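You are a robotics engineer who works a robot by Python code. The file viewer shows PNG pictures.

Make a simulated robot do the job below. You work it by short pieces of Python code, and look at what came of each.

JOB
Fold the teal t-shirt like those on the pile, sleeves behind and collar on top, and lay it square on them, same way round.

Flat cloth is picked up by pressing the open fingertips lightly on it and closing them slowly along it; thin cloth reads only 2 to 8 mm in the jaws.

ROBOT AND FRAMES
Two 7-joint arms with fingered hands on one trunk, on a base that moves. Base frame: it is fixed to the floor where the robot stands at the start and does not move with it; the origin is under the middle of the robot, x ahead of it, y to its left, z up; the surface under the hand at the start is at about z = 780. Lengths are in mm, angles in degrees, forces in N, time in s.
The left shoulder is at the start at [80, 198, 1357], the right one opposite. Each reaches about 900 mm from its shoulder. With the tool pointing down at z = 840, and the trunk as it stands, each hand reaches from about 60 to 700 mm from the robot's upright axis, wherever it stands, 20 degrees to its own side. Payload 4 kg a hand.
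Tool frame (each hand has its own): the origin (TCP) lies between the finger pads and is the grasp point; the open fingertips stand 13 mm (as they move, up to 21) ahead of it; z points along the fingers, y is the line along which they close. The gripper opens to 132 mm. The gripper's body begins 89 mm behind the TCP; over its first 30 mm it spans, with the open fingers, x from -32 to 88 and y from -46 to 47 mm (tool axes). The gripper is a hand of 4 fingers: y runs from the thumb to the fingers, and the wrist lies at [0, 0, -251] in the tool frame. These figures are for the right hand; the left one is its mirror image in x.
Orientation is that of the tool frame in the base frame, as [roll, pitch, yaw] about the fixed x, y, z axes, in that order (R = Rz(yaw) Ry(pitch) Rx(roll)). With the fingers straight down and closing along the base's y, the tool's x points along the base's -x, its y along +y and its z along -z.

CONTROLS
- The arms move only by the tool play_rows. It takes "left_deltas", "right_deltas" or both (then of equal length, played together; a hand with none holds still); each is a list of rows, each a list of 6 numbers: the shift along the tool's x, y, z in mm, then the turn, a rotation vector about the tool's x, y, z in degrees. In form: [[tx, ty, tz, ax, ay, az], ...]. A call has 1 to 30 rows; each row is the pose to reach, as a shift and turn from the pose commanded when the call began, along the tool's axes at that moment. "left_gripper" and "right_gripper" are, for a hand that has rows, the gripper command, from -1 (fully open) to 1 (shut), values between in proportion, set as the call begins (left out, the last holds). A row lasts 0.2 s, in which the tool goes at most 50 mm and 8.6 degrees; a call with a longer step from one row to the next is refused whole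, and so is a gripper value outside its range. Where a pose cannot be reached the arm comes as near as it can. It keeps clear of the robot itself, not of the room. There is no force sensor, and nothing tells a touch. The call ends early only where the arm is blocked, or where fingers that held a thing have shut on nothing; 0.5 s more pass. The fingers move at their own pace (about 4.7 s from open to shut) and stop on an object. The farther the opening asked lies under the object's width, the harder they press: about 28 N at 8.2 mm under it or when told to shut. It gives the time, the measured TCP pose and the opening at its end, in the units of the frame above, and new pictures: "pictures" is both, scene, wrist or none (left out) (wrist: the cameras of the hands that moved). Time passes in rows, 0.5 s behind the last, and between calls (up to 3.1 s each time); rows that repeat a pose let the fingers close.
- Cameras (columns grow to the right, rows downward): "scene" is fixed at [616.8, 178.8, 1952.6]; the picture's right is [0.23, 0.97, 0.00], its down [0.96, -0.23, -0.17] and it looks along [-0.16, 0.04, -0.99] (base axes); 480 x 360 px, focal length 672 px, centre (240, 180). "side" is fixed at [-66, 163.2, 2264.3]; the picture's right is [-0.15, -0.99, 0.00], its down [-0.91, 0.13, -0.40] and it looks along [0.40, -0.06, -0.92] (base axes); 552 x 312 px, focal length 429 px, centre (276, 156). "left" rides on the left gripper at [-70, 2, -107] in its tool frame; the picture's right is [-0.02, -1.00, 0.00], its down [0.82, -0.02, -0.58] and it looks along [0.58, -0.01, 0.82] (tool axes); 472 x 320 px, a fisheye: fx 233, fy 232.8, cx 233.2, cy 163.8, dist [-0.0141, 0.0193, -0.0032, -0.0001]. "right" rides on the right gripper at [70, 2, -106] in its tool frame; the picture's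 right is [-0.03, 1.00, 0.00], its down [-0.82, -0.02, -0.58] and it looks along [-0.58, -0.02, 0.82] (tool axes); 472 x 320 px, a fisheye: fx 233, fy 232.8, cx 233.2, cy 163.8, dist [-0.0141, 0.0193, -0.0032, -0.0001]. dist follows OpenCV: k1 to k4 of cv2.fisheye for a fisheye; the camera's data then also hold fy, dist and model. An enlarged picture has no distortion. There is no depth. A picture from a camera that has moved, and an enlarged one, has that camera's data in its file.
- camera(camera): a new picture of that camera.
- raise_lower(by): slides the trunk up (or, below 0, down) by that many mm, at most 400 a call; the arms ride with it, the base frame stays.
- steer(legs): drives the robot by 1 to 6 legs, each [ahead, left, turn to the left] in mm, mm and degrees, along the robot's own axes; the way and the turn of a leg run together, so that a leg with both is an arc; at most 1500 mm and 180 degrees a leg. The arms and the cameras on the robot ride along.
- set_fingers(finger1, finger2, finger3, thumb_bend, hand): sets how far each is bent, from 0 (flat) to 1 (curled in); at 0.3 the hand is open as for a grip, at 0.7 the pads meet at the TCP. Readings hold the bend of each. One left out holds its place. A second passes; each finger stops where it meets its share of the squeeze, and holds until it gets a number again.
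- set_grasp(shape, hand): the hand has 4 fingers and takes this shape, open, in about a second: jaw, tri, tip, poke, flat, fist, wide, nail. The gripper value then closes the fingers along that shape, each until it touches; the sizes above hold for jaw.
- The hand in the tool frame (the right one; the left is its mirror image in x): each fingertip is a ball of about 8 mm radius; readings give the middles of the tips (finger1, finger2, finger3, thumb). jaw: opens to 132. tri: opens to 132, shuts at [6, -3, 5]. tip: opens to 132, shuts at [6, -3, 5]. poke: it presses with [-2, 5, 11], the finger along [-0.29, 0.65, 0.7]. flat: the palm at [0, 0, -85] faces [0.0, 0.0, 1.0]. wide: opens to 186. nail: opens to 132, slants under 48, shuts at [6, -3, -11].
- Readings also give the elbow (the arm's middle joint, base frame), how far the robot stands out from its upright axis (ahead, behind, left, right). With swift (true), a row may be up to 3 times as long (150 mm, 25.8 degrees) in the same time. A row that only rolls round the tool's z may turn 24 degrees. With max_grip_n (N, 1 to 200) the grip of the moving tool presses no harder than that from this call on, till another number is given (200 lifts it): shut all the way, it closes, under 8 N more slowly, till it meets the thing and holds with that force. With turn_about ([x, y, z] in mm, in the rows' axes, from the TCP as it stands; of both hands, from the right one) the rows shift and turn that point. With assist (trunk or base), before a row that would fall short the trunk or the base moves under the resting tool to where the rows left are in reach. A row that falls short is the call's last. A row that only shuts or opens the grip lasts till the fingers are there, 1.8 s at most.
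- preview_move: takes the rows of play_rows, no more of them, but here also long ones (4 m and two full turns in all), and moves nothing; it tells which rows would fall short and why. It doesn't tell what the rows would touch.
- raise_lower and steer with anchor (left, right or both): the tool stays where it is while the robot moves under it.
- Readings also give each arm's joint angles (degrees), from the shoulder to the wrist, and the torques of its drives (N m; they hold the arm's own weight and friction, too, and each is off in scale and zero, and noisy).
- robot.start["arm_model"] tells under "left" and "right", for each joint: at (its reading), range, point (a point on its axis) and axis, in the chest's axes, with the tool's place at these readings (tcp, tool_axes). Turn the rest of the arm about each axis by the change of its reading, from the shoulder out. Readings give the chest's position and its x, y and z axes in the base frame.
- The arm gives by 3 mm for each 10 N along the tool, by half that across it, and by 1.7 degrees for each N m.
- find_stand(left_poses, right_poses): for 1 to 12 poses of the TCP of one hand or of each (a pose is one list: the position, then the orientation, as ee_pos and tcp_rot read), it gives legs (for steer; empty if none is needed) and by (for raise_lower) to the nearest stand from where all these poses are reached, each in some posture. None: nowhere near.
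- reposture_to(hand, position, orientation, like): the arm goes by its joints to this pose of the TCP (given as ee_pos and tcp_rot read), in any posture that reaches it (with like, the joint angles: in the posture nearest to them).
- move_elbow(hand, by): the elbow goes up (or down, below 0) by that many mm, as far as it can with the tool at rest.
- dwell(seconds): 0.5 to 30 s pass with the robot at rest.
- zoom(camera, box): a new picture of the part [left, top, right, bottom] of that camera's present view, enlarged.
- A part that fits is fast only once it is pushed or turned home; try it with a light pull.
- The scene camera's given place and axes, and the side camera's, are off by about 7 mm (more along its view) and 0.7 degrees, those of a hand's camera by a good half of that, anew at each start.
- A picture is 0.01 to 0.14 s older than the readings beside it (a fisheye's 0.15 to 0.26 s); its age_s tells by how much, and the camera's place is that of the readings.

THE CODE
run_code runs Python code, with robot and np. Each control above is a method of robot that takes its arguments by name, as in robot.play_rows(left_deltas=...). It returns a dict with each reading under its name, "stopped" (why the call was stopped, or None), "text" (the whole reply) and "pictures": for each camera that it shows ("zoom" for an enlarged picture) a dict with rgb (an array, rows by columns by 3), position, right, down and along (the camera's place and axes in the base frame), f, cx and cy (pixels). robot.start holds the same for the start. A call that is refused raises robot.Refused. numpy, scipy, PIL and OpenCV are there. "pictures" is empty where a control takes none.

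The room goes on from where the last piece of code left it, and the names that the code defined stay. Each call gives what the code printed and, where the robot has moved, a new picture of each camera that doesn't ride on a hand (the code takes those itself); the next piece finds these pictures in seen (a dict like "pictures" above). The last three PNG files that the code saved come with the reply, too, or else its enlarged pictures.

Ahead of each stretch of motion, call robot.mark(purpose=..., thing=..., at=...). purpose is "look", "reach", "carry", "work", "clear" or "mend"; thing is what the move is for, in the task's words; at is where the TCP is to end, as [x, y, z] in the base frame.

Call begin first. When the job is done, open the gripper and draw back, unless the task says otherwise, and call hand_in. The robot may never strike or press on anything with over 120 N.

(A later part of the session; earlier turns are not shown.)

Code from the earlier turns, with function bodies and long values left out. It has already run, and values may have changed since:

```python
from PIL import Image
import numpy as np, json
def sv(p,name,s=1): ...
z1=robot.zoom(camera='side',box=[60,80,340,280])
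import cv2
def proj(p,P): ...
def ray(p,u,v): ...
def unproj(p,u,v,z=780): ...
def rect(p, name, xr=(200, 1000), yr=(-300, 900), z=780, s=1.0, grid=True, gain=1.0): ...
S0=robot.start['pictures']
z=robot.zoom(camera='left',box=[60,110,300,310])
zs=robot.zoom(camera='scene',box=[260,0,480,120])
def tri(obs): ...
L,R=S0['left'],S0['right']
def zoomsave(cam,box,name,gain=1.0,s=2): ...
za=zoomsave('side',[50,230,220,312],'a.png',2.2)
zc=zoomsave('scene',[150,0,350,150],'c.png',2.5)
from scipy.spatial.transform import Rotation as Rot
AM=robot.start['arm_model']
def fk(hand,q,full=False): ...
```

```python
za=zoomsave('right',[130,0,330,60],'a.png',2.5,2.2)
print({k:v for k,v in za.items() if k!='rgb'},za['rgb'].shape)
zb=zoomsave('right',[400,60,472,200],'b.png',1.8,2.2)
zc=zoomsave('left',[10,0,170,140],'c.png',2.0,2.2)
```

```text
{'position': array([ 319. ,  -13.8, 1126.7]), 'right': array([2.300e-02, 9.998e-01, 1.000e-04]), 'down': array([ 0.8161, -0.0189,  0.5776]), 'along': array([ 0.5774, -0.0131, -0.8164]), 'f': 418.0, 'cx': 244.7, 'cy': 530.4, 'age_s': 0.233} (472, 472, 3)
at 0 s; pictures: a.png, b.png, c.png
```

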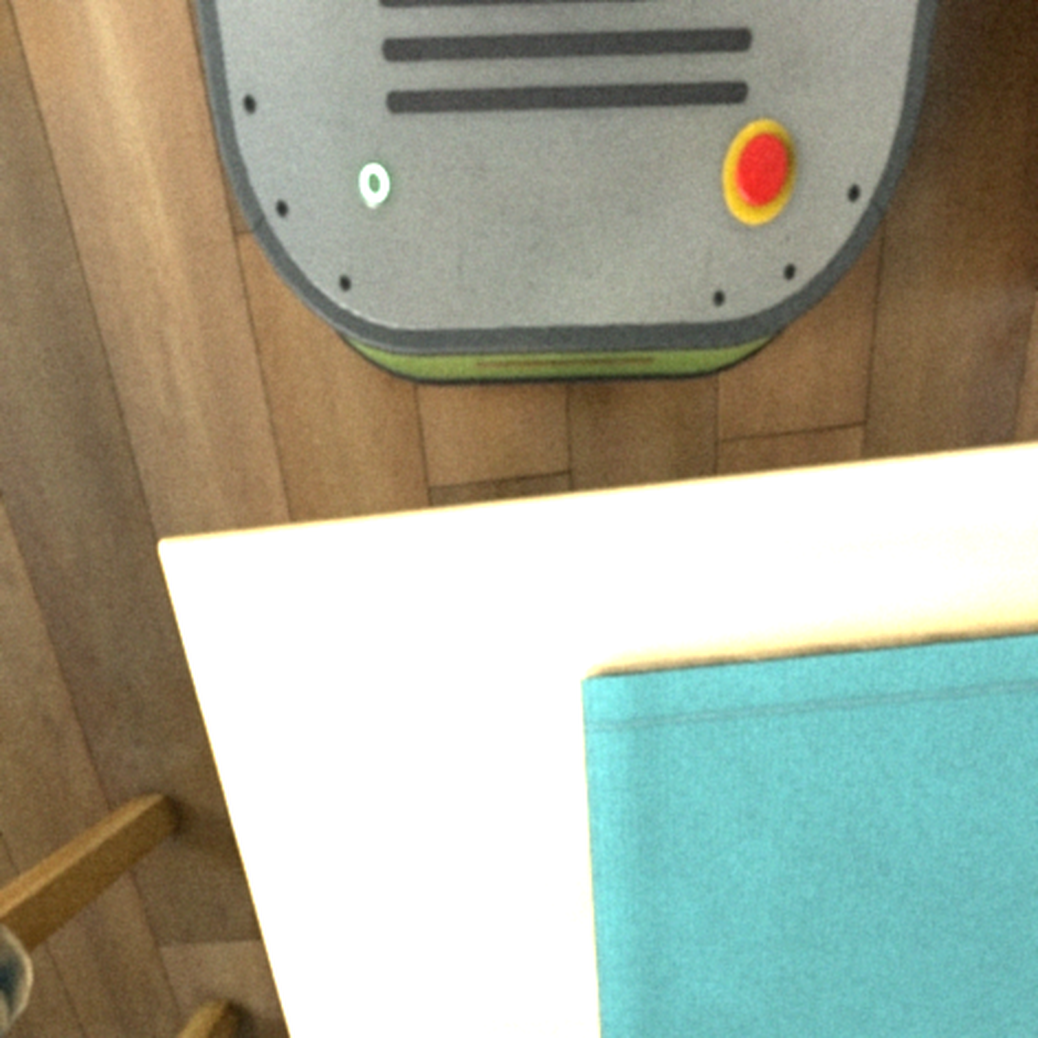

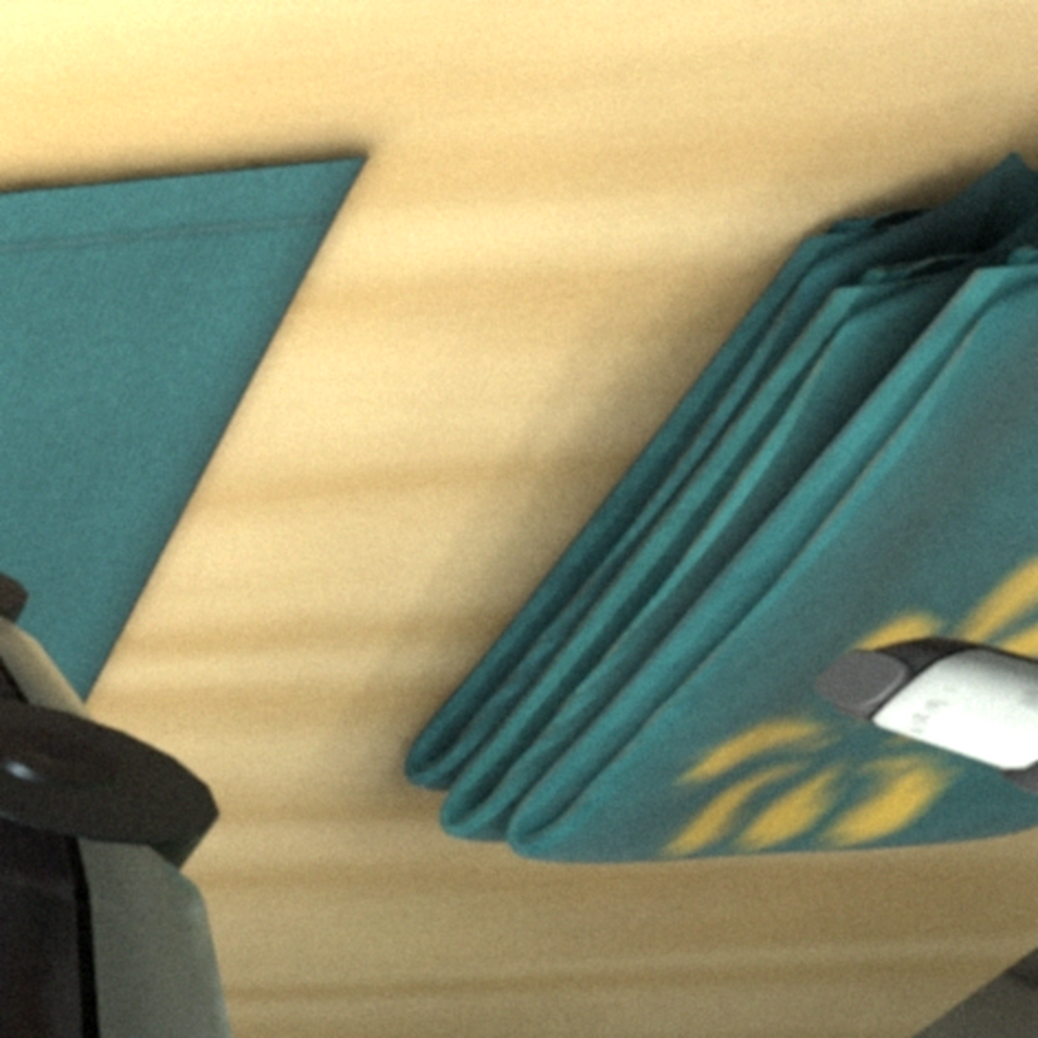

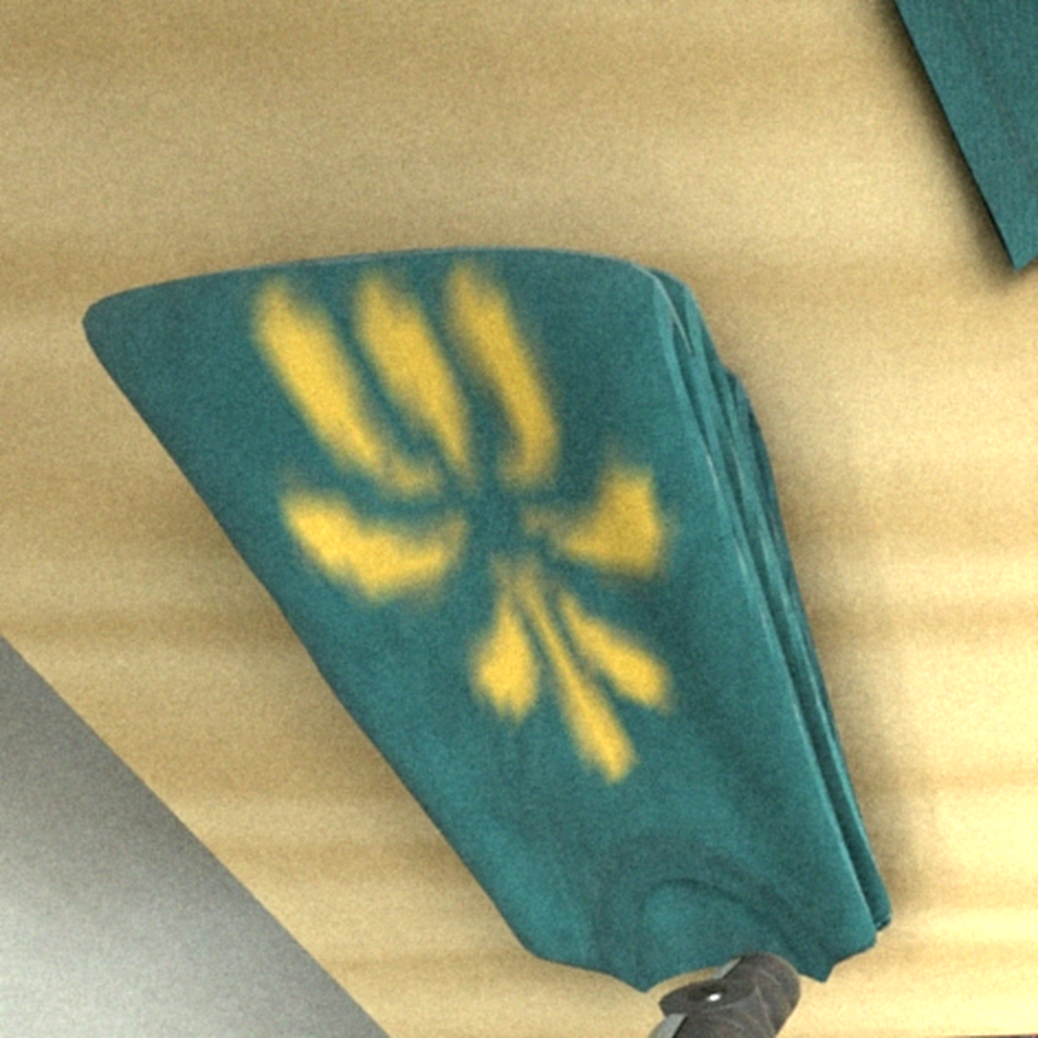

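```python
zsc=robot.zoom(camera='scene',box=[0,0,260,200])['pictures']['zoom']
print('estop',tri([(za,762/2.2,168/2.2),(zsc,655/2,431/2)]))
print('bolt',tri([(za,853/2.2,192/2.2),(zsc,744/2,426/2)]))
for zz in (200,250):
    print(zz,[tuple(unproj(za,u/2.2,v/2.2,zz).round()[:2]) for u,v in [(193,0),(215,130),(245,225),(310,310),(400,352),(560,352),(720,345),(800,315),(880,220),(920,120),(935,0)]])
print([tuple(unproj(za,u/2.2,v/2.2,30).round()[:2]) for u,v in [(420,384),(560,382),(700,378)]])
zp=robot.zoom(camera='scene',box=[340,60,480,240])['pictures']['zoom']
zq=robot.zoom(camera='side',box=[100,160,190,250])['pictures']['zoom']
print('collar L',tri([(zp,795/2,73/2),(zq,478/2,517/2),(zc,641/2.2,992/2.2)]))
print('collar R',tri([(zp,578/2,144/2),(zq,680/2,473/2),(zc,824/2.2,983/2.2)]))
print('petal tip',tri([(zp,772/2,308/2),(zq,550/2,308/2),(zc,618/2.2,782/2.2)]))
print('center',tri([(zp,830/2,478/2),(zq,541/2,168/2),(zc,495/2.2,520/2.2)]))
print('far right corner',tri([(zp,690/2,632/2),(zb,520/2.2,845/2.2),(zc,650/2.2,272/2.2)]))
print('far left corner',tri([(zq,357/2,130/2),(zc,86/2.2,315/2.2)]))
print('near right corner',tri([(zb,975/2.2,270/2.2),(zc,875/2.2,945/2.2)]))
print('near left corner',tri([(zp,900/2,92/2),(zq,390/2,485/2),(zc,530/2.2,952/2.2)]))
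```

```text
estop (array([139.7, 137.2, 244.5]), array([6.3, 6.3]))
bolt (array([150.8, 200.7, 240.6]), array([5.5, 5.5]))
200 [(np.float64(40.0), np.float64(-232.0)), (np.float64(97.0), np.float64(-231.0)), (np.float64(144.0), np.float64(-220.0)), (np.float64(190.0), np.float64(-181.0)), (np.float64(215.0), np.float64(-116.0)), (np.float64(218.0), np.float64(5.0)), (np.float64(216.0), np.float64(126.0)), (np.float64(201.0), np.float64(184.0)), (np.float64(152.0), np.float64(234.0)), (np.float64(104.0), np.float64(252.0)), (np.float64(51.0), np.float64(251.0))]
250 [(np.float64(55.0), np.float64(-220.0)), (np.float64(109.0), np.float64(-219.0)), (np.float64(153.0), np.float64(-208.0)), (np.float64(197.0), np.float64(-172.0)), (np.float64(221.0), np.float64(-111.0)), (np.float64(223.0), np.float64(4.0)), (np.float64(222.0), np.float64(119.0)), (np.float64(207.0), np.float64(174.0)), (np.float64(161.0), np.float64(221.0)), (np.float64(116.0), np.float64(238.0)), (np.float64(65.0), np.float64(236.0))]
[(np.float64(218.0), np.float64(-119.0)), (np.float64(220.0), np.float64(8.0)), (np.float64(220.0), np.float64(136.0))]
collar L (array([339. , 596. , 828.8]), array([5. , 7.6, 3.3]))
collar R (array([346.5, 497.5, 825.1]), array([4.2, 6.6, 2.5]))
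petal tip (array([438.3, 555.4, 834.7]), array([4.6, 6. , 2.3]))
center (array([513.9, 557.9, 835.5]), array([5. , 6.2, 1.7]))
far right corner (array([563.2, 486.5, 836.2]), array([1.2, 2.4, 2.9]))
far left corner (array([547.9, 644.3, 839.7]), array([4., 4.]))
near right corner (array([369.5, 466.3, 830.7]), array([1.8, 1.8]))
near left corner (array([360.4, 636.3, 834.2]), array([4.6, 7.4, 4.8]))
at 0 s; pictures: 019_zoom.png, 020_zoom.png, 021_zoom.png
```

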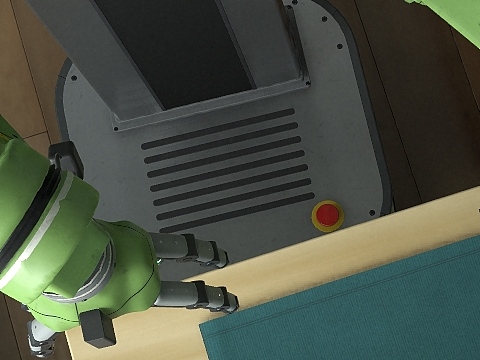

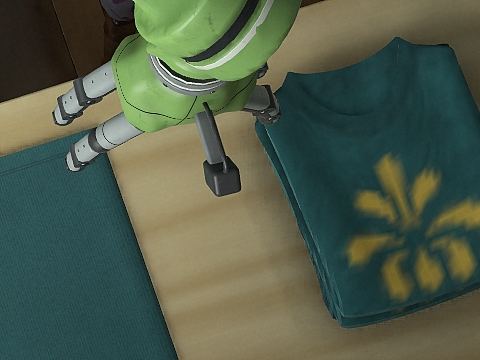

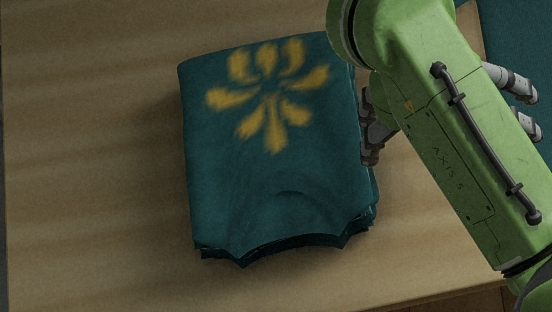

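```python
zR=zoomsave('right',[200,30,440,250],'a.png',1.3,2.2)
zS=zoomsave('scene',[80,100,420,360],'b.png',1.5,2.2)
zD=zoomsave('side',[150,85,350,235],'c.png',1.8,2)
```

```text
at 0 s; pictures: a.png, b.png, c.png
```

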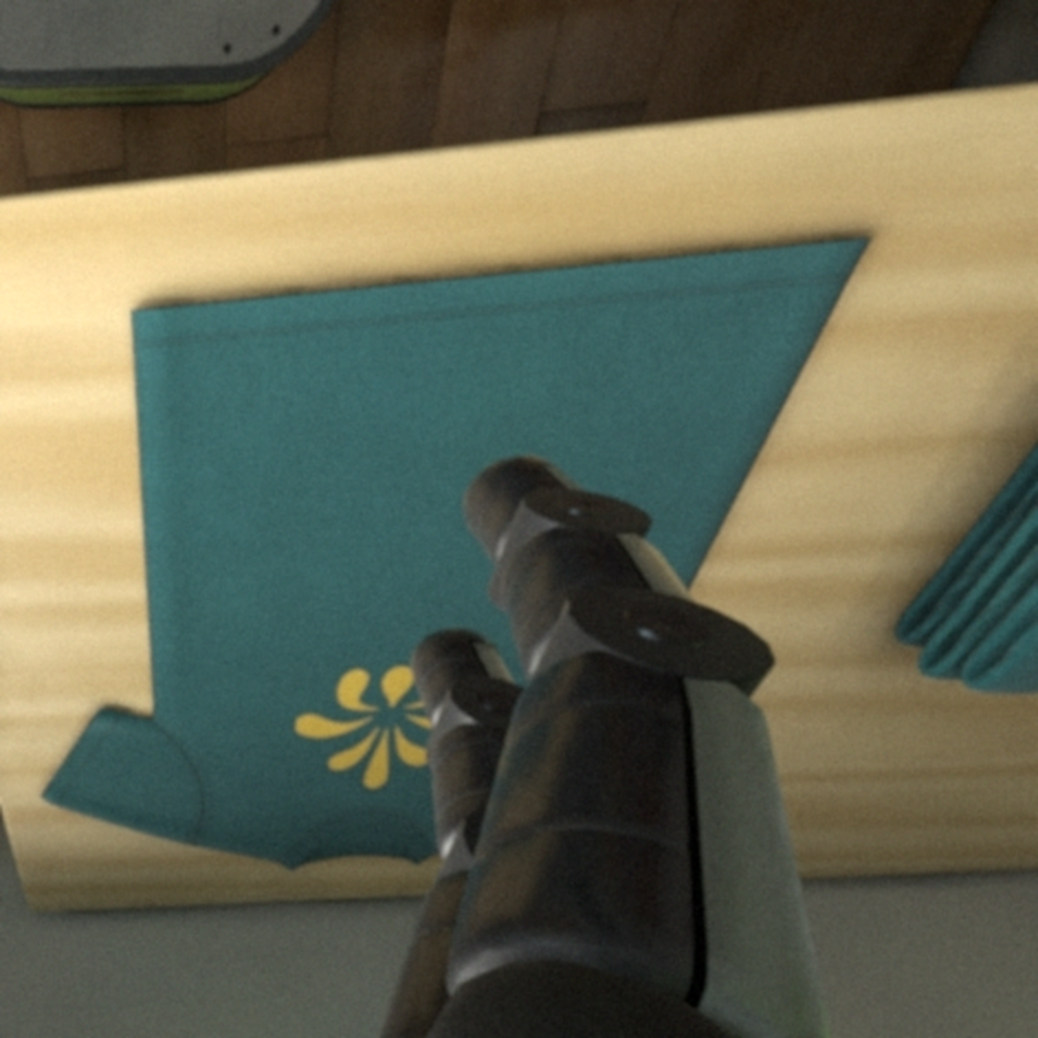

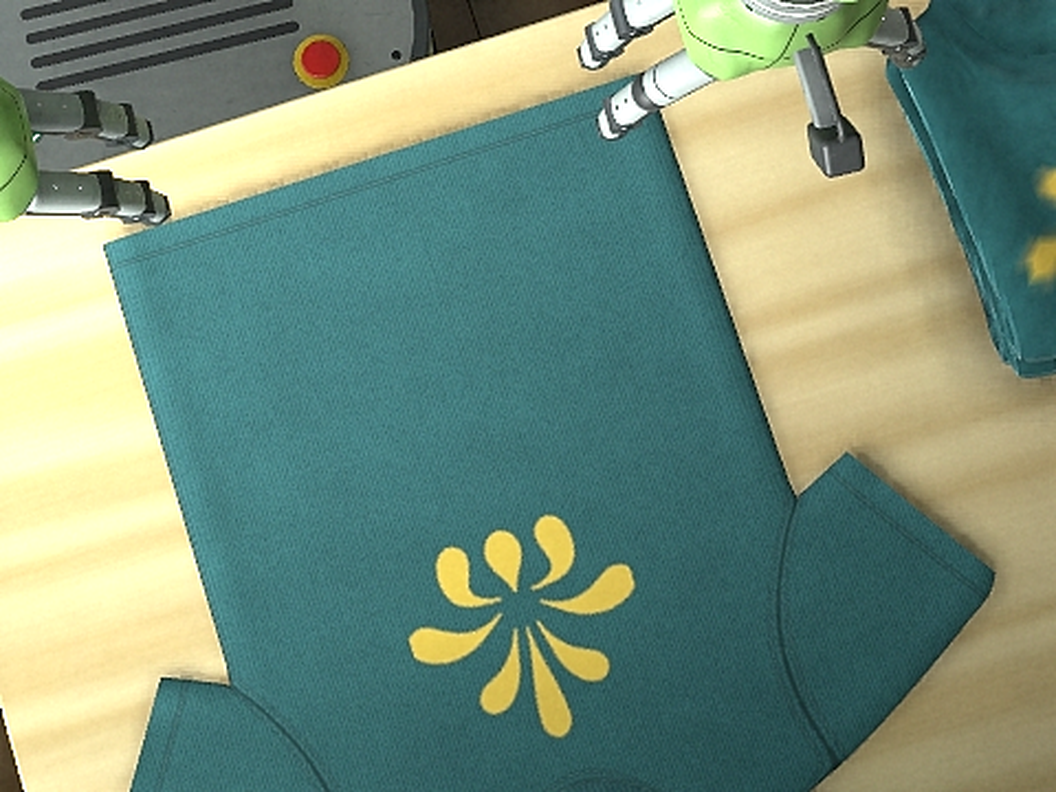

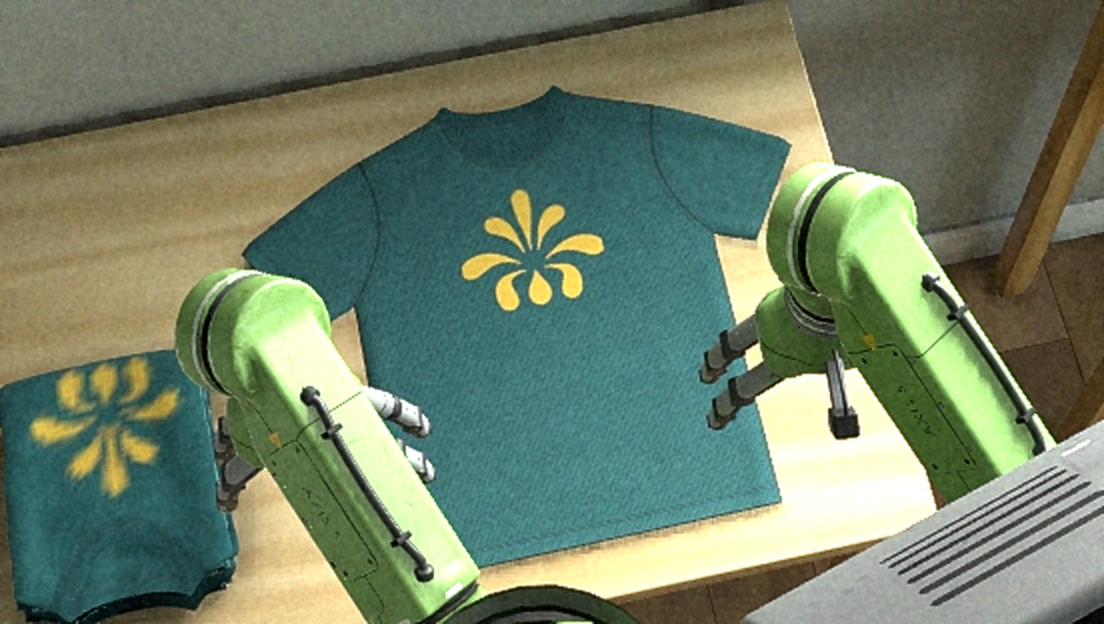

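```python
from scipy.optimize import least_squares
z1p=z1['pictures']['zoom']
def o(cam,p,u,v,s): return (cam,p,u/s,v/s)
obs={
'hemR':[o('right',zR,133,311,2.2),o('right',za,583,681,2.2),o('scene',zS,104,245,2.2),o('side',zD,781,502,2),o('left',L,991,257,2.3)],
'hemL':[o('right',zR,870,238,2.2),o('right',zb,367,156,2.2),o('left',L,575,244,2.3)],
'slvRlow':[o('right',zR,105,706,2.2),o('scene',zS,161,678,2.2),o('side',zD,756,239,2)],
'pitR':[o('right',zR,154,717,2.2),o('scene',zS,230,685,2.2),o('side',zD,715,234,2)],
'slvRtip':[o('right',zR,42,796,2.2),o('side',zD,791,146,2)],
'neckR':[o('right',zR,294,870,2.2),o('side',zD,555,86,2)],
'neckL':[o('right',zR,419,863,2.2),o('side',zD,443,108,2)],
'petal':[o('right',zR,374,789,2.2),o('scene',zS,560,738,2.2),o('side',zD,519,189,2)],
'petalR':[o('right',zR,294,725,2.2),o('scene',zS,408,645,2.2),o('side',zD,605,243,2)],
'pitL':[o('scene',zS,796,497,2.2),o('side',zD,355,307,2)],
'slvLtip':[o('scene',zS,995,574,2.2),o('side',zD,243,256,2)],
'slvLlow':[o('scene',zS,847,452,2.2),o('left',zc,1016,269,2.2)],
'tabFR':[o('right',za,160,541,2.2),o('left',L,1054,312,2.3)],
'tabBR':[o('right',zR,32,910,2.2),o('side',z1p,884,16,2)],
'tabFL':[o('left',L,41,353,2.3),o('side',z1p,142,598,2)],
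'pCollL':[o('scene',zp,795,73,2),o('side',zq,478,517,2),o('left',zc,641,992,2.2)],
'pCollR':[o('scene',zp,578,144,2),o('side',zq,680,473,2),o('left',zc,824,983,2.2)],
'pPetal':[o('scene',zp,772,308,2),o('side',zq,550,308,2),o('left',zc,618,782,2.2)],
'pCen':[o('scene',zp,830,478,2),o('side',zq,541,168,2),o('left',zc,495,520,2.2)],
'pNR':[o('right',zb,975,270,2.2),o('left',zc,875,945,2.2)],
'bolt':[o('right',za,853,192,2.2),o('scene',zsc,744,426,2)],
'estop':[o('right',za,762,168,2.2),o('scene',zsc,655,431,2)],
}
cams=['scene','side','left','right']
def corr(p,c):
    q=dict(p);Rm=Rot.from_rotvec(np.radians(c[3:])).as_matrix()
    q['position']=np.asarray(p['position'])+c[:3]
    for k in('right','down','along'): q[k]=Rm@np.asarray(p[k])
    return q
names=list(obs)
P0=np.array([tri([(p,u,v) for c,p,u,v in obs[n]])[0] for n in names])
shirtpts=names[:12];tabpts=['tabFR','tabBR','tabFL']
def resid(x):
    C=x[:24].reshape(4,6);zt=x[24];P=x[25:].reshape(-1,3);r=[]
    for n,Pp in zip(names,P):
        for c,p,u,v in obs[n]:
            r+=list((proj(corr(p,C[cams.index(c)]),Pp)-[u,v])/0.9)
        if n in shirtpts: r.append((Pp[2]-zt-3)/2)
        if n in tabpts: r.append((Pp[2]-zt)/1)
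    for i,c in enumerate(cams):
        s=1 if i<2 else 0.55
        r+=list(C[i,:3]/(5*s))+list(C[i,3:]/(0.5*s))
    r.append((zt-780)/5)
    return np.array(r)
sol=least_squares(resid,np.r_[np.zeros(24),780,P0.ravel()],loss='soft_l1')
CC=dict(zip(cams,sol.x[:24].reshape(4,6)));print({k:v.round(2) for k,v in CC.items()},sol.x[24],np.sqrt(np.mean(sol.fun**2)))
PT=dict(zip(names,sol.x[25:].reshape(-1,3)))
for n in names: print(n,PT[n].round(1))
```

```text
{'scene': array([ 3.  , -0.58, -1.52, -0.16,  0.39, -0.33]), 'side': array([-0.28,  1.1 ,  2.02,  0.26, -0.01, -0.07]), 'left': array([-3.3 , -0.43,  1.43,  0.  ,  0.26, -0.2 ]), 'right': array([ 1.66,  0.28, -2.12, -0.12, -0.11,  0.28])} 780.9583269874731 0.4537599866754029
hemR [ 3.661e+02 -1.000e-01  7.831e+02]
hemL [341.8 331.4 784.3]
slvRlow [614.8 -19.  783.9]
pitR [627.3  17.1 782.6]
slvRtip [706.5 -68.6 784. ]
neckR [803.9 144.1 784.6]
neckL [796.3 251.8 784.2]
petal [699.5 189.7 785.3]
petalR [631.1 118.4 785.4]
pitL [602.6 351.1 784.1]
slvLtip [670.4 448.7 783.4]
slvLlow [585.4 385.7 784.7]
tabFR [ 325.5 -131.3  780.7]
tabBR [867.7 -91.4 781. ]
tabFL [256.5 833.8 780.7]
pCollL [337.4 597.4 831.9]
pCollR [344.9 498.1 830.1]
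pPetal [436.3 556.5 836.7]
pCen [512.1 559.6 835.3]
pNR [367.7 466.  829. ]
bolt [150.7 196.3 253.3]
estop [140.4 133.3 260.7]
at 0 s; pictures: none, as the robot has not moved
```

```python
def C(p,cam): return corr(p,CC[cam])
def rect2(p,name,xr,yr,z,s=2.5,gain=1.5,step=20):
    xs=np.arange(xr[1],xr[0],-1/s);ys=np.arange(yr[1],yr[0],-1/s)
    X,Y=np.meshgrid(xs,ys,indexing='ij')
    uv=proj(p,np.stack([X,Y,np.full_like(X,z)],-1)).astype(np.float32)
    im=cv2.remap(np.asarray(p['rgb']).astype(np.uint8),uv[...,0]-0.5,uv[...,1]-0.5,cv2.INTER_CUBIC)
    im=np.clip(im.astype(float)*gain,0,255).astype(np.uint8)
    ov=im.copy()
    gx=range(int(np.ceil(xr[0]/step)*step),int(xr[1])+1,step);gy=range(int(np.ceil(yr[0]/step)*step),int(yr[1])+1,step)
    for x in gx:
        r=int((xr[1]-x)*s);cv2.line(ov,(0,r),(im.shape[1],r),(255,255,255),1)
    for y in gy:
        c=int((yr[1]-y)*s);cv2.line(ov,(c,0),(c,im.shape[0]),(255,255,255),1)
    im=cv2.addWeighted(ov,0.18,im,0.82,0)
    for x in gx: cv2.putText(im,str(x),(2,int((xr[1]-x)*s)-2),cv2.FONT_HERSHEY_SIMPLEX,0.38,(255,0,0),1)
    for y in gy: cv2.putText(im,str(y),(int((yr[1]-y)*s)+2,12),cv2.FONT_HERSHEY_SIMPLEX,0.38,(255,0,0),1)
    if name: Image.fromarray(im).save(name)
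    return im
a=rect2(C(zp,'scene'),None,(300,600),(440,680),832,2.2)
b=rect2(C(zq,'side'),None,(300,600),(440,680),832,2.2,2.2)
Image.fromarray(np.hstack([a,b])).save('a.png')
PILE0=dict(scene=zp,side=zq)
```

```text
at 0 s; pictures: a.png
```

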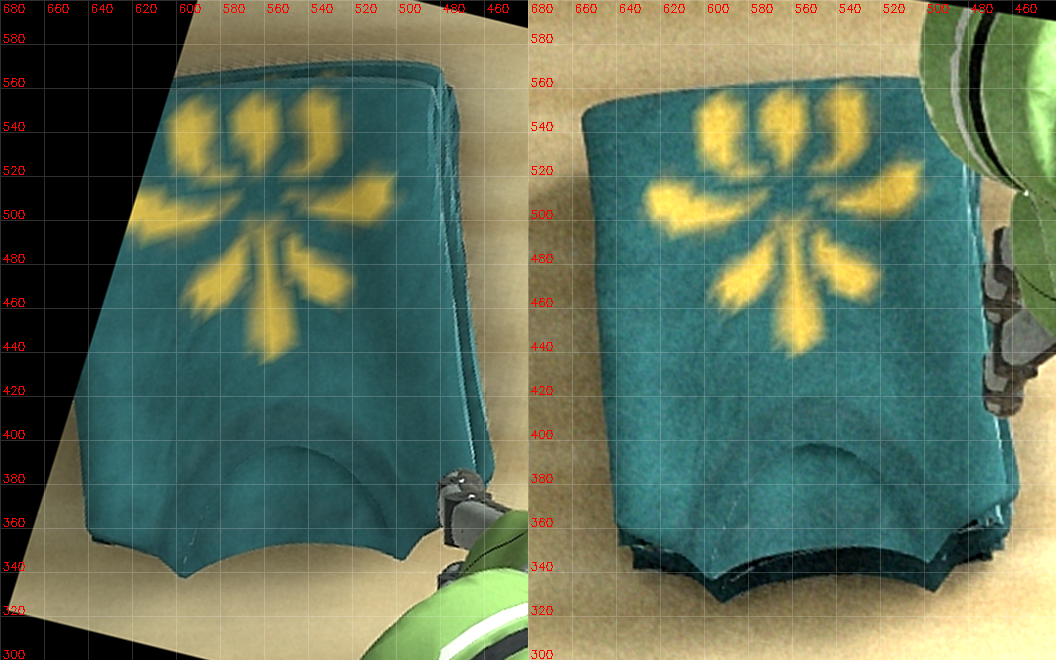

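```python
def Rz(a): return Rot.from_euler('z',a,degrees=True).as_matrix()
def ori(yaw,lean=(0,0)):
    """tool down, tool y along (-sin yaw, cos yaw); lean = (lu,lv): wrist leans toward +u / +v (deg) in the frame of yaw"""
    R0=np.array([[-1,0,0],[0,1,0],[0,0,-1.]])
    rv=np.radians([-lean[1],lean[0],0])
    return Rz(yaw)@Rot.from_rotvec(rv).as_matrix()@R0
def leanR(R,az,ang):
    ax=np.array([-np.sin(np.radians(az)),np.cos(np.radians(az)),0])
    return Rot.from_rotvec(ax*np.radians(ang)).as_matrix()@R
_A={h:dict(ax=[np.array(a)/np.linalg.norm(a) for a in AM[h]['axis']],pt=np.array(AM[h]['point']),at=np.array(AM[h]['at']),rg=np.array(AM[h]['range']),tcp=np.array(AM[h]['tcp']),R=np.array(AM[h]['tool_axes']).T) for h in('left','right')}
def rod(a,t):
    K=np.array([[0,-a[2],a[1]],[a[2],0,-a[0]],[-a[1],a[0],0]]);return np.eye(3)+np.sin(t)*K+(1-np.cos(t))*K@K
def fk2(h,q):
    m=_A[h];Rm=np.eye(3);t=np.zeros(3);pts=[];axs=[]
    for i in range(7):
        p=m['pt'][i];pts.append(Rm@p+t);axs.append(Rm@m['ax'][i])
        Ri=rod(m['ax'][i],np.radians(q[i]-m['at'][i]));t=Rm@(p-Ri@p)+t;Rm=Rm@Ri
    return Rm@m['tcp']+t,Rm@m['R'],np.array(pts),np.array(axs)
def ik(h,P,Rt,stand,q0=None):
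    x,y,hd,zc_=stand;Rb=Rz(hd);Pl=Rb.T@(np.array(P,float)-[x,y,zc_]);Rl=Rb.T@Rt
    m=_A[h];q0=m['at'] if q0 is None else np.array(q0)
    lo,hi=m['rg'][:,0]+1,m['rg'][:,1]-1
    q0=np.clip(q0,lo+.01,hi-.01)
    def f(q):
        p,R_,_,_=fk2(h,q);return np.r_[p-Pl,Rot.from_matrix(R_@Rl.T).as_rotvec()*300,(q-q0)*0.01]
    def J(q):
        p,R_,pts,axs=fk2(h,q);k=np.pi/180
        return np.vstack([np.cross(axs,p-pts).T*k,axs.T*k*300,np.eye(7)*0.01])
    s=least_squares(f,q0,jac=J,bounds=(lo,hi),max_nfev=60)
    p,R_,pts,_=fk2(h,s.x)
    W=(Rb@np.vstack([pts,p]).T).T+[x,y,zc_]
    return s.x,np.linalg.norm(s.fun[:6]),W,Rb@R_
def caps(h,W,R_):
    tcp=W[7];cam=tcp+R_@np.array([70 if h=='right' else -70,0,-106])
    return [(W[0],W[1],75),(W[1],W[2],55),(W[2],W[3],52),(W[4],W[5],42),(W[3],W[4],48),(W[5],W[6],56),(W[6],tcp-R_[:,2]*100,48),(tcp-R_[:,2]*100,tcp,38),(cam,cam,20)]
def segd(a,b,c,d):
    t=np.linspace(0,1,12)[:,None];A=a+(b-a)*t;e=d-c
    s=np.clip(((A-c)@e)/max(e@e,1e-9),0,1)[:,None];return np.linalg.norm(A-(c+s*e),axis=1).min()
def clear(WL,RL,WR,RR):
    best=(1e9,)
    for i,(a,b,r) in enumerate(caps('left',WL,RL)):
        for j,(c,d,s) in enumerate(caps('right',WR,RR)):
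            best=min(best,(segd(a,b,c,d)-r-s,i,j))
    return best
def check(seq,stand,qL=None,qR=None,verbose=True):
    out=[]
    for it in seq:
        n,PL,RL,PR,RR=it[:5];st=stand if len(it)==5 else (*stand[:3],it[5])
        qL,eL,WL,RL_=ik('left',PL,RL,st,qL);qR,eR,WR,RR_=ik('right',PR,RR,st,qR)
        c=clear(WL,RL_,WR,RR_);out.append((eL,eR,c[0]))
        if verbose: print(f'{n:10s} eL {eL:5.1f} eR {eR:5.1f} clr {c[0]:5.0f}{c[1:]} elbL {WL[3].round()} elbR {WR[3].round()} qL {qL.round()} qR {qR.round()}')
    return np.array(out),qL,qR
class Fr:
    def __init__(s,o,a): s.o=np.array(o,float);s.a=a;s.u=np.array([np.cos(np.radians(a)),np.sin(np.radians(a))]);s.v=np.array([-s.u[1],s.u[0]])
    def __call__(s,u,v,z): return np.r_[s.o+u*s.u+v*s.v,z]
    def inv(s,P): d=np.array(P[:2])-s.o;return np.array([d@s.u,d@s.v])
ZT=781.0
F0=Fr((354,165.6),4.17)
def seq1(H,phi,z0,z1):
    G=Fr(H,phi)
    return [('pick',F0(28,85,798),ori(4.2),F0(400,85,798),ori(4.2),z0),
     ('lift100',F0(28,110,900),ori(4.2),F0(400,110,900),ori(4.2),z0+100),
     ('lift250',(F0(28,110,1050)+G(28,350,1050))/2,ori(0,(0,-15)),(F0(400,110,1050)+G(400,350,1050))/2,ori(0,(0,-15)),z1),
     ('top',G(28,350,1125),ori(phi,(0,-35)),G(400,350,1125),ori(phi,(0,-35)),z1),
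     ('mid',G(28,180,980),ori(phi,(0,-25)),G(400,180,980),ori(phi,(0,-35)),z1),
     ('end',G(28,15,805),ori(phi,(0,-15)),G(400,15,805),ori(phi,(0,-35)),z1),
     ('op2pick',G(22,240,798),ori(phi),G(325,325,798),ori(phi,(-20,0)),z0),
     ('op2mid',G(22,170,880),ori(phi),G(325,170,960),ori(phi,(-10,-10)),z0),
     ('op2end',G(22,100,805),ori(phi),G(325,20,810),ori(phi,(0,-30)),z0),
     ('op3pick',G(405,150,800),ori(phi-90),G(405,20,800),ori(phi-90),z0),
     ('op3mid',G(220,150,990),ori(phi-90),G(220,20,990),ori(phi-90),z0+60),
     ('op3end',G(10,150,815),ori(phi-90),G(10,20,815),ori(phi-90),z0+60)]
np.set_printoptions(suppress=True,linewidth=200)
check(seq1((330,150),-8,1220,1370),(120,115,18,1220));
```

```text
pick       eL   0.0 eR   0.0 clr    77(5, 2) elbL [  85.  341. 1005.] elbR [ 492.  109. 1064.] qL [ -35.  -63.   87.   82.   49. -133.  160.] qR [-16.  44.  22.  28. 142. 115.  81.]
lift100    eL   0.0 eR   0.0 clr    90(5, 2) elbL [  76.  338. 1104.] elbR [ 497.  125. 1179.] qL [ -30.  -65.   86.   85.   49. -134.  155.] qR [-18.  50.  16.  25. 144. 112.  85.]
lift250    eL   7.1 eR   0.0 clr   120(5, 2) elbL [ 102.  327. 1169.] elbR [ 510.  131. 1266.] qL [ -19.  -63.   94.   88.   56. -163.  156.] qR [-17.  57.  17.  28. 155. 113.  90.]
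top        eL   0.0 eR  24.8 clr   157(5, 2) elbL [ 141.  327. 1147.] elbR [ 505.  134. 1230.] qL [ -13.  -48.   86.   95.   34. -163.  126.] qR [-18.  66. -12.  65. 163. 114. 104.]
mid        eL   0.0 eR  32.0 clr   104(5, 2) elbL [  95.  344. 1143.] elbR [ 454.   34. 1107.] qL [ -43.  -58.   82.   85.   37. -151.  160.] qR [ -5.  39. -12.  89. 163. 122.  87.]
end        eL   0.0 eR  80.8 clr    32(5, 2) elbL [ 142.  318. 1093.] elbR [ 403.  -32. 1064.] qL [ -65.  -33.   58.   63.   30. -121.  169.] qR [ 11.  26. -12.  85. 163. 117.  68.]
op2pick    eL   0.0 eR   0.0 clr    50(5, 4) elbL [ 95. 317. 974.] elbR [ 431.  191. 1057.] qL [  -5.  -53.   73.   90.   57. -144.  126.] qR [-36.  62. -13.  44. 132. 100. 122.]
op2mid     eL   3.8 eR   0.0 clr   112(5, 4) elbL [  91.  328. 1017.] elbR [ 417.   75. 1046.] qL [ -21.  -65.   92.   91.   73. -163.  158.] qR [-20.  11.  64.  53. 118. 150.  74.]
op2end     eL   0.0 eR   0.0 clr   171(8, 8) elbL [ 85. 343. 978.] elbR [346. -38. 938.] qL [ -37.  -56.   74.   93.   58. -145.  159.] qR [ 11. -12.  47.  79. 163. 129.  68.]
op3pick    eL   0.2 eR   0.0 clr   -30(8, 8) elbL [ 455.  282. 1122.] elbR [450.  17. 982.] qL [ -26.   71.   -9.   21.   31. -100.   31.] qR [ -1.  18.  32.  59. 125. 142. 152.]
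op3mid     eL 147.4 eR  33.4 clr    38(4, 5) elbL [ 467.  282. 1309.] elbR [ 308.  -16. 1086.] qL [ -26.  101.  -25.    3.   41. -120.   41.] qR [-15. -36.  94.  64. 107. 163. 147.]
op3end     eL 254.1 eR  36.4 clr    60(4, 5) elbL [ 439.  287. 1142.] elbR [228. -97. 956.] qL [-25.  72. -25.   3.  30. -98.  29.] qR [-41. -24.  17. 125. 109. 163. 171.]
at 0 s; pictures: none, as the robot has not moved
```

```python
def oL(yaw,lean=(0,0)): return ori(yaw-180,(-lean[0],-lean[1]))
def seq1(H,phi,z0,z1):
    G=Fr(H,phi)
    return [('pre0',F0(28,89,950),ori(-60),F0(400,89,950),ori(4.2),z0+130),
     ('pre1',F0(28,89,950),ori(-120),F0(400,89,950),ori(4.2),z0+130),
     ('pick',F0(28,89,798),oL(4.2),F0(400,89,798),ori(4.2),z0),
     ('lift',F0(28,89,798+z1-z0),oL(4.2),F0(400,89,798+z1-z0),ori(4.2),z1),
     ('lift250',(F0(28,89,1060)+G(28,355,1060))/2,oL(0,(0,-15)),(F0(400,89,1060)+G(400,355,1060))/2,ori(0,(0,-8)),z1),
     ('top',G(28,355,1130),oL(phi,(0,-30)),G(400,355,1130),ori(phi,(0,-18)),z1),
     ('mid',G(28,180,980),oL(phi,(0,-20)),G(400,180,980),ori(phi,(0,-15)),z1),
     ('end',G(28,15,805),oL(phi,(0,-5)),G(400,15,805),ori(phi,(0,-15)),z1),
     ('op2pick',G(22,245,798),oL(phi),G(305,318,798),ori(phi-30),z0-60),
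     ('op2pickb',G(22,245,798),oL(phi),G(305,318,798),ori(phi,(-20,0)),z0),
     ('op2mid',G(22,175,860),oL(phi),G(305,175,920),ori(phi,(-10,-10)),z0),
     ('op2end',G(22,100,805),oL(phi),G(305,30,810),ori(phi,(0,-10)),z0),
     ('op3pick',G(410,155,800),oL(phi-90),G(410,20,800),ori(phi+90),z0-30),
     ('op3mid',G(220,155,960),oL(phi-90,(0,-15)),G(220,20,960),ori(phi+90,(0,15)),z0),
     ('op3end',G(15,155,815),oL(phi-90),G(15,20,815),ori(phi+90),z0)]
check(seq1((330,150),-8,1230,1400),(120,115,18,1220));
zl=zoomsave('side',[50,230,220,312],'/tmp/x.png')
for uv in [(595,484),(640,474),(636,424)]:
    print('leg foot',Fr((256.5,833.8),4.1).inv(unproj(C(zl,'side'),uv[0]/2,uv[1]/2,0)).round())
```

```text
pre0       eL   0.0 eR   0.0 clr    78(5, 2) elbL [  90.  339. 1123.] elbR [ 492.  111. 1208.] qL [ -34.  -56.   77.   90.   58. -145.  104.] qR [-16.  44.  23.  28. 141. 117.  81.]
pre1       eL   0.0 eR   0.0 clr    78(5, 2) elbL [  98.  337. 1096.] elbR [ 492.  111. 1208.] qL [ -34.  -47.   64.   99.   70. -159.   56.] qR [-16.  44.  23.  28. 141. 117.  81.]
pick       eL   0.0 eR   0.0 clr    80(5, 2) elbL [100. 336. 939.] elbR [ 493.  111. 1073.] qL [ -34.  -37.   48.  107.   73. -163.    4.] qR [-16.  45.  19.  28. 143. 113.  83.]
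lift       eL   0.0 eR   0.0 clr    80(5, 2) elbL [ 100.  336. 1109.] elbR [ 493.  111. 1243.] qL [ -34.  -37.   48.  107.   73. -163.    4.] qR [-16.  45.  19.  28. 143. 113.  83.]
lift250    eL   0.0 eR   0.0 clr   100(5, 2) elbL [ 105.  328. 1191.] elbR [ 515.  145. 1318.] qL [ -21.  -60.   91.   87.   56. -163.  -21.] qR [-19.  66.   7.  22. 151. 110.  92.]
top        eL   0.0 eR   9.9 clr   137(5, 2) elbL [ 144.  328. 1169.] elbR [ 517.  166. 1380.] qL [  -8.  -45.   82.   96.   41. -163.  -54.] qR [-21.  86. -12.  20. 163.  96. 108.]
mid        eL   0.0 eR   0.0 clr    95(5, 2) elbL [  89.  343. 1151.] elbR [ 475.   67. 1170.] qL [ -38.  -53.   71.   91.   38. -146.  -26.] qR [-10.  42.  -2.  67. 151. 121.  87.]
end        eL   0.0 eR   6.8 clr    66(5, 2) elbL [ 125.  334. 1108.] elbR [ 422.  -14. 1106.] qL [ -58.  -33.   49.   71.   31. -109.  -23.] qR [  6.  30. -12.  69. 163.  98.  79.]
op2pick    eL   0.0 eR   0.0 clr    91(5, 4) elbL [101. 318. 959.] elbR [ 473.  194. 1074.] qL [  -4.  -61.   90.   85.   62. -151.  -50.] qR [-30.  73. -11.  30. 143. 112. 140.]
op2pickb   eL   0.0 eR   0.0 clr    45(5, 3) elbL [ 94. 316. 989.] elbR [ 416.  182. 1040.] qL [  -4.  -54.   76.   87.   53. -138.  -59.] qR [-37.  55.  -9.  50. 129. 105. 120.]
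op2mid     eL   0.0 eR   0.0 clr   106(5, 4) elbL [  83.  328. 1020.] elbR [ 404.   75. 1007.] qL [ -19.  -65.   89.   90.   63. -151.  -34.] qR [-22.  11.  47.  69. 118. 149.  76.]
op2end     eL   0.0 eR   0.0 clr   134(5, 4) elbL [ 81. 345. 999.] elbR [361.  -9. 952.] qL [ -37.  -60.   79.   89.   52. -137.  -27.] qR [ -3.  -6.  44.  80. 131. 146.  64.]
op3pick    eL   0.1 eR   0.0 clr    23(5, 5) elbL [ 459.  285. 1112.] elbR [452.  17. 994.] qL [ -25.   73.   -8.   20.   32. -103. -149.] qR [ -1.  14.  49.  44. 128. 137. -25.]
op3mid     eL   0.0 eR   7.6 clr    25(5, 5) elbL [ 247.  313. 1039.] elbR [ 288.  -22. 1030.] qL [ -25.  -19.   86.   62.   63. -151. -118.] qR [-23. -42.  94.  77.  94. 163. -32.]
op3end     eL   0.0 eR   0.0 clr    23(5, 5) elbL [ 72. 333. 984.] elbR [236. -96. 956.] qL [ -24.  -56.   71.   98.   60. -147. -122.] qR [-49. -46.  57. 106. 107. 163.   2.]
leg foot [ 18. -21.]
leg foot [ 18. -56.]
leg foot [ 57. -57.]
at 0 s; pictures: x.png
```

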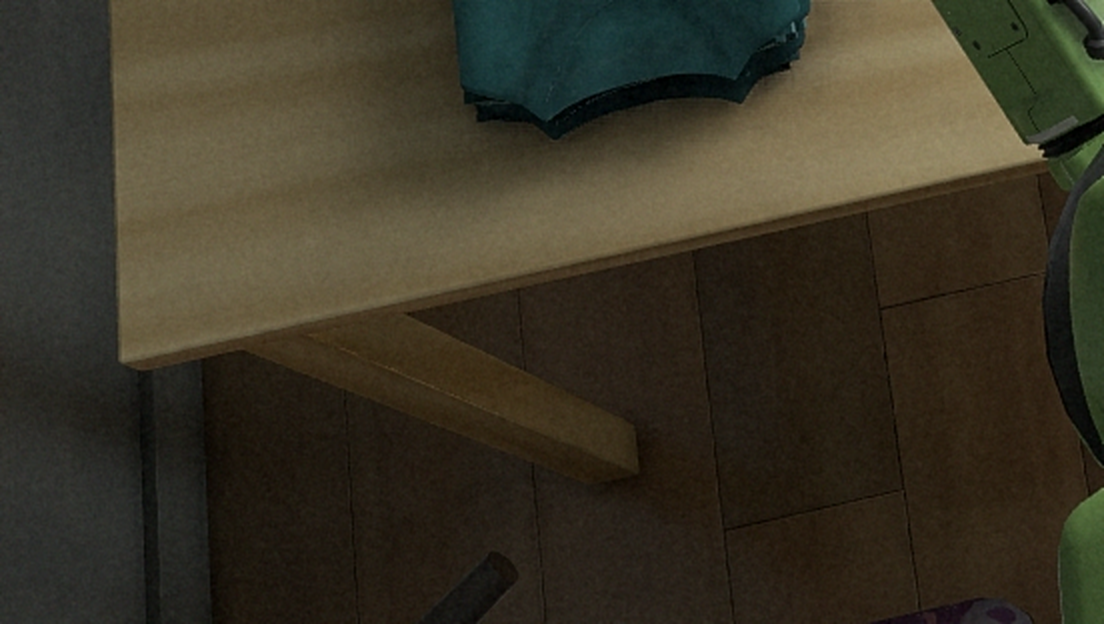

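```python
from scipy.spatial.transform import Slerp
from scipy.interpolate import PchipInterpolator
HANDS=('left','right')
def meas(r,h): return np.array(r[h+'_ee_pos'],float),Rot.from_euler('xyz',r[h+'_tcp_rot'],degrees=True).as_matrix()
CMD={}
def sync(r,hs=HANDS):
    for h in hs: CMD[h]=meas(r,h)
def show(r,tips=True):
    print('t',r['t'],'stopped',r['stopped'],'base',r.get('robot x, y, heading'),'chest',r.get('chest position'))
    for h in HANDS:
        if h+'_ee_pos' not in r: continue
        P,R_=meas(r,h)
        e=(P-CMD[h][0]).round(1) if h in CMD else None
        ea=np.degrees(Rot.from_matrix(R_@CMD[h][1].T).as_rotvec()).round(1) if h in CMD else None
        print(h,P,'err',e,ea,'gap',r[h+'_finger_gap'],'q',np.round(r[h+'_joint angles']),'elb',r[h+'_elbow'])
        if tips:
            T=np.array(r[h+'_fingertips']);print('   tips y',T[:,1],'z',T[:,2],'bottom z',((R_@T.T).T+P)[:,2].round(1)-8,'tq',r[h+'_joint torques'])
def rows(h,poses):
    P0,R0=CMD[h]
    return [[float(x) for x in np.r_[R0.T@(P-P0),np.degrees(Rot.from_matrix(R0.T@R_).as_rotvec())]] for P,R_ in poses]
def path(h,wps,n,ease=True):
    """wps: list of (P,R) or (P,R,t in 0..1); smooth path from the commanded pose, n rows"""
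    Ps=[CMD[h][0]]+[np.array(w[0],float) for w in wps];Rs=[CMD[h][1]]+[w[1] for w in wps]
    ts=np.array([0]+[w[2] if len(w)>2 else (i+1)/len(wps) for i,w in enumerate(wps)])
    s=np.arange(1,n+1)/n
    if ease: s=0.4*s+0.6*(0.5-0.5*np.cos(np.pi*s))
    s=np.clip(s,0,1)
    f=PchipInterpolator(ts,np.array(Ps));g=Slerp(ts,Rot.from_matrix(np.array(Rs)))
    return [(f(t),g(t).as_matrix()) for t in s]
def steps(h,poses):
    pp=[CMD[h]]+list(poses)
    return round(max(np.linalg.norm(b[0]-a[0]) for a,b in zip(pp,pp[1:])),1),round(max(np.degrees(Rot.from_matrix(a[1].T@b[1]).magnitude()) for a,b in zip(pp,pp[1:])),1)
def kw(pl,pr):
    k={}
    if pl is not None:k['left_deltas']=rows('left',pl)
    if pr is not None:k['right_deltas']=rows('right',pr)
    return k
def prev(pl,pr):
    print('steps',pl and steps('left',pl),pr and steps('right',pr))
    print(robot.preview_move(**kw(pl,pr))['text'])
def grip(gap): return float(np.clip(1-2*gap/132,-1,1))
def play(pl,pr,gl=None,gr=None,**extra):
    global LAST
    k=kw(pl,pr)
    if gl is not None:k['left_gripper']=gl
    if gr is not None:k['right_gripper']=gr
    r=robot.play_rows(**k,**extra);LAST=r
    if pl is not None:CMD['left']=pl[-1]
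    if pr is not None:CMD['right']=pr[-1]
    return r
robot.mark(purpose='reach',thing='teal t-shirt',at=[747,283,800])
r=robot.steer(legs=[[129,97,18.2]]);LAST=r
sync(r);show(r);print(r['text'])
```

```text
t 2.1 stopped None base [112.6, 112.9, 17.7] chest [111.4, 116.7, 1357.1]
left [374.8 573.5 979. ] err [0. 0. 0.] [0. 0. 0.] gap 131.9 q [  27.  -37.   89.   61.   60. -148.  123.] elb [163.0, 363.0, 1148.0]
   tips y [ 74.1  74.  -74.6 -74.6] z [5.4 5.5 5.  6. ] bottom z [965.6 965.5 966.  965. ] tq [-1.41, 8.46, 9.66, 5.19, 0.15, 0.15, 0.27]
right [ 484.3  218.7 1019.8] err [0. 0. 0.] [0. 0. 0.] gap 131.9 q [-31. -33.  92.  59. 106. 164.  46.] elb [293.0, 3.0, 1161.0]
   tips y [ 74.1  74.6 -74.1 -74.1] z [5.  4.9 4.8 4.3] bottom z [1006.6 1006.6 1007.2 1007.8] tq [-2.35, 6.21, 14.51, 7.53, -0.22, 0.14, 0.11]
t: 2.1
left_ee_pos: [374.8, 573.5, 979.0]
left_tcp_rot: [-180.0, 0.0, -162.3]
left_finger_gap: 131.9
left_shape: jaw
left_bend: [0.3, 0.3, 0.3, 0.3]
left_fingertips: [[-18.3, 74.1, 5.4], [17.0, 74.0, 5.5], [17.8, -74.6, 5.0], [-18.0, -74.6, 6.0]]
left_joint angles: [26.8, -37.2, 88.9, 60.9, 59.8, -147.6, 123.0]
left_joint torques: [-1.41, 8.46, 9.66, 5.19, 0.15, 0.15, 0.27]
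left_elbow: [163.0, 363.0, 1148.0]
right_ee_pos: [484.3, 218.7, 1019.8]
right_tcp_rot: [-179.8, -0.1, -162.2]
right_finger_gap: 131.9
right_shape: jaw
right_bend: [0.3, 0.3, 0.3, 0.3]
right_fingertips: [[17.8, 74.1, 5.0], [-17.9, 74.6, 4.9], [-17.9, -74.1, 4.8], [18.0, -74.1, 4.3]]
right_joint angles: [-30.6, -33.2, 92.0, 59.2, 105.7, 163.9, 46.3]
right_joint torques: [-2.35, 6.21, 14.51, 7.53, -0.22, 0.14, 0.11]
right_elbow: [293.0, 3.0, 1161.0]
trunk travel left (down, up): [-767.0, 73.0]
robot x, y, heading: [112.6, 112.9, 17.7]
stands out: [490.0, 280.0, 440.0, 320.0]
chest position: [111.4, 116.7, 1357.1]
chest axes: [[0.9522, 0.3054, -0.002], [-0.3054, 0.9522, -0.0017], [0.0014, 0.0023, 1.0]]
at 2 s; pictures: scene, side
```

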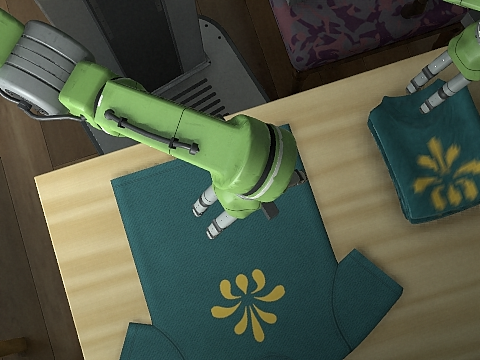

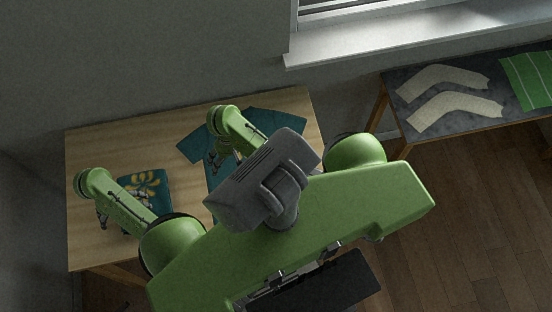

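```python
def path(h,wps,n,ease=0.6):
    Ps=[CMD[h][0]]+[np.array(w[0],float) for w in wps];Rs=[CMD[h][1]]+[w[1] for w in wps]
    ts=np.array([0]+[w[2] if len(w)>2 else (i+1)/len(wps) for i,w in enumerate(wps)])
    s=np.arange(1,n+1)/n
    s=np.clip((1-ease)*s+ease*(0.5-0.5*np.cos(np.pi*s)),0,1)
    f=PchipInterpolator(ts,np.array(Ps));g=Slerp(ts,Rot.from_matrix(np.array(Rs)))
    return [(f(t),g(t).as_matrix()) for t in s]
PL=F0(29,89,955);PR=F0(402,89,955)
p0=CMD['left'][0]
pl=path('left',[((p0+PL)/2+[15,0,0],ori(-79)),(PL,oL(4.2))],25,0.15)
pr=path('right',[(PR,ori(4.2))],16)+[(PR,ori(4.2))]*9
prev(pl,pr)
```

```text
steps (np.float64(13.8), np.float64(8.4)) (np.float64(23.4), np.float64(1.1))
left hand would fall short: row 8, 9, 10, 11, 12, 13, 14, 15, 16, 17, 18, 19, 20, 21, 22, 23, 24, 25 (row 8: the arm would meet the robot's body; short by 9.0 mm and 5.0 degrees; another posture of the arm reaches the last pose; with assist the robot looks for a place from which the rows are in reach)
left fingertips at the last pose, as now bent (base frame): [[364.0, 179.0, 951.0], [399.0, 182.0, 951.0], [388.0, 330.0, 951.0], [353.0, 327.0, 951.0]]
right fingertips at the last pose, as now bent (base frame): [[724.0, 354.0, 951.0], [760.0, 357.0, 951.0], [771.0, 209.0, 951.0], [735.0, 207.0, 951.0]]
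at 2 s; pictures: scene, side
```

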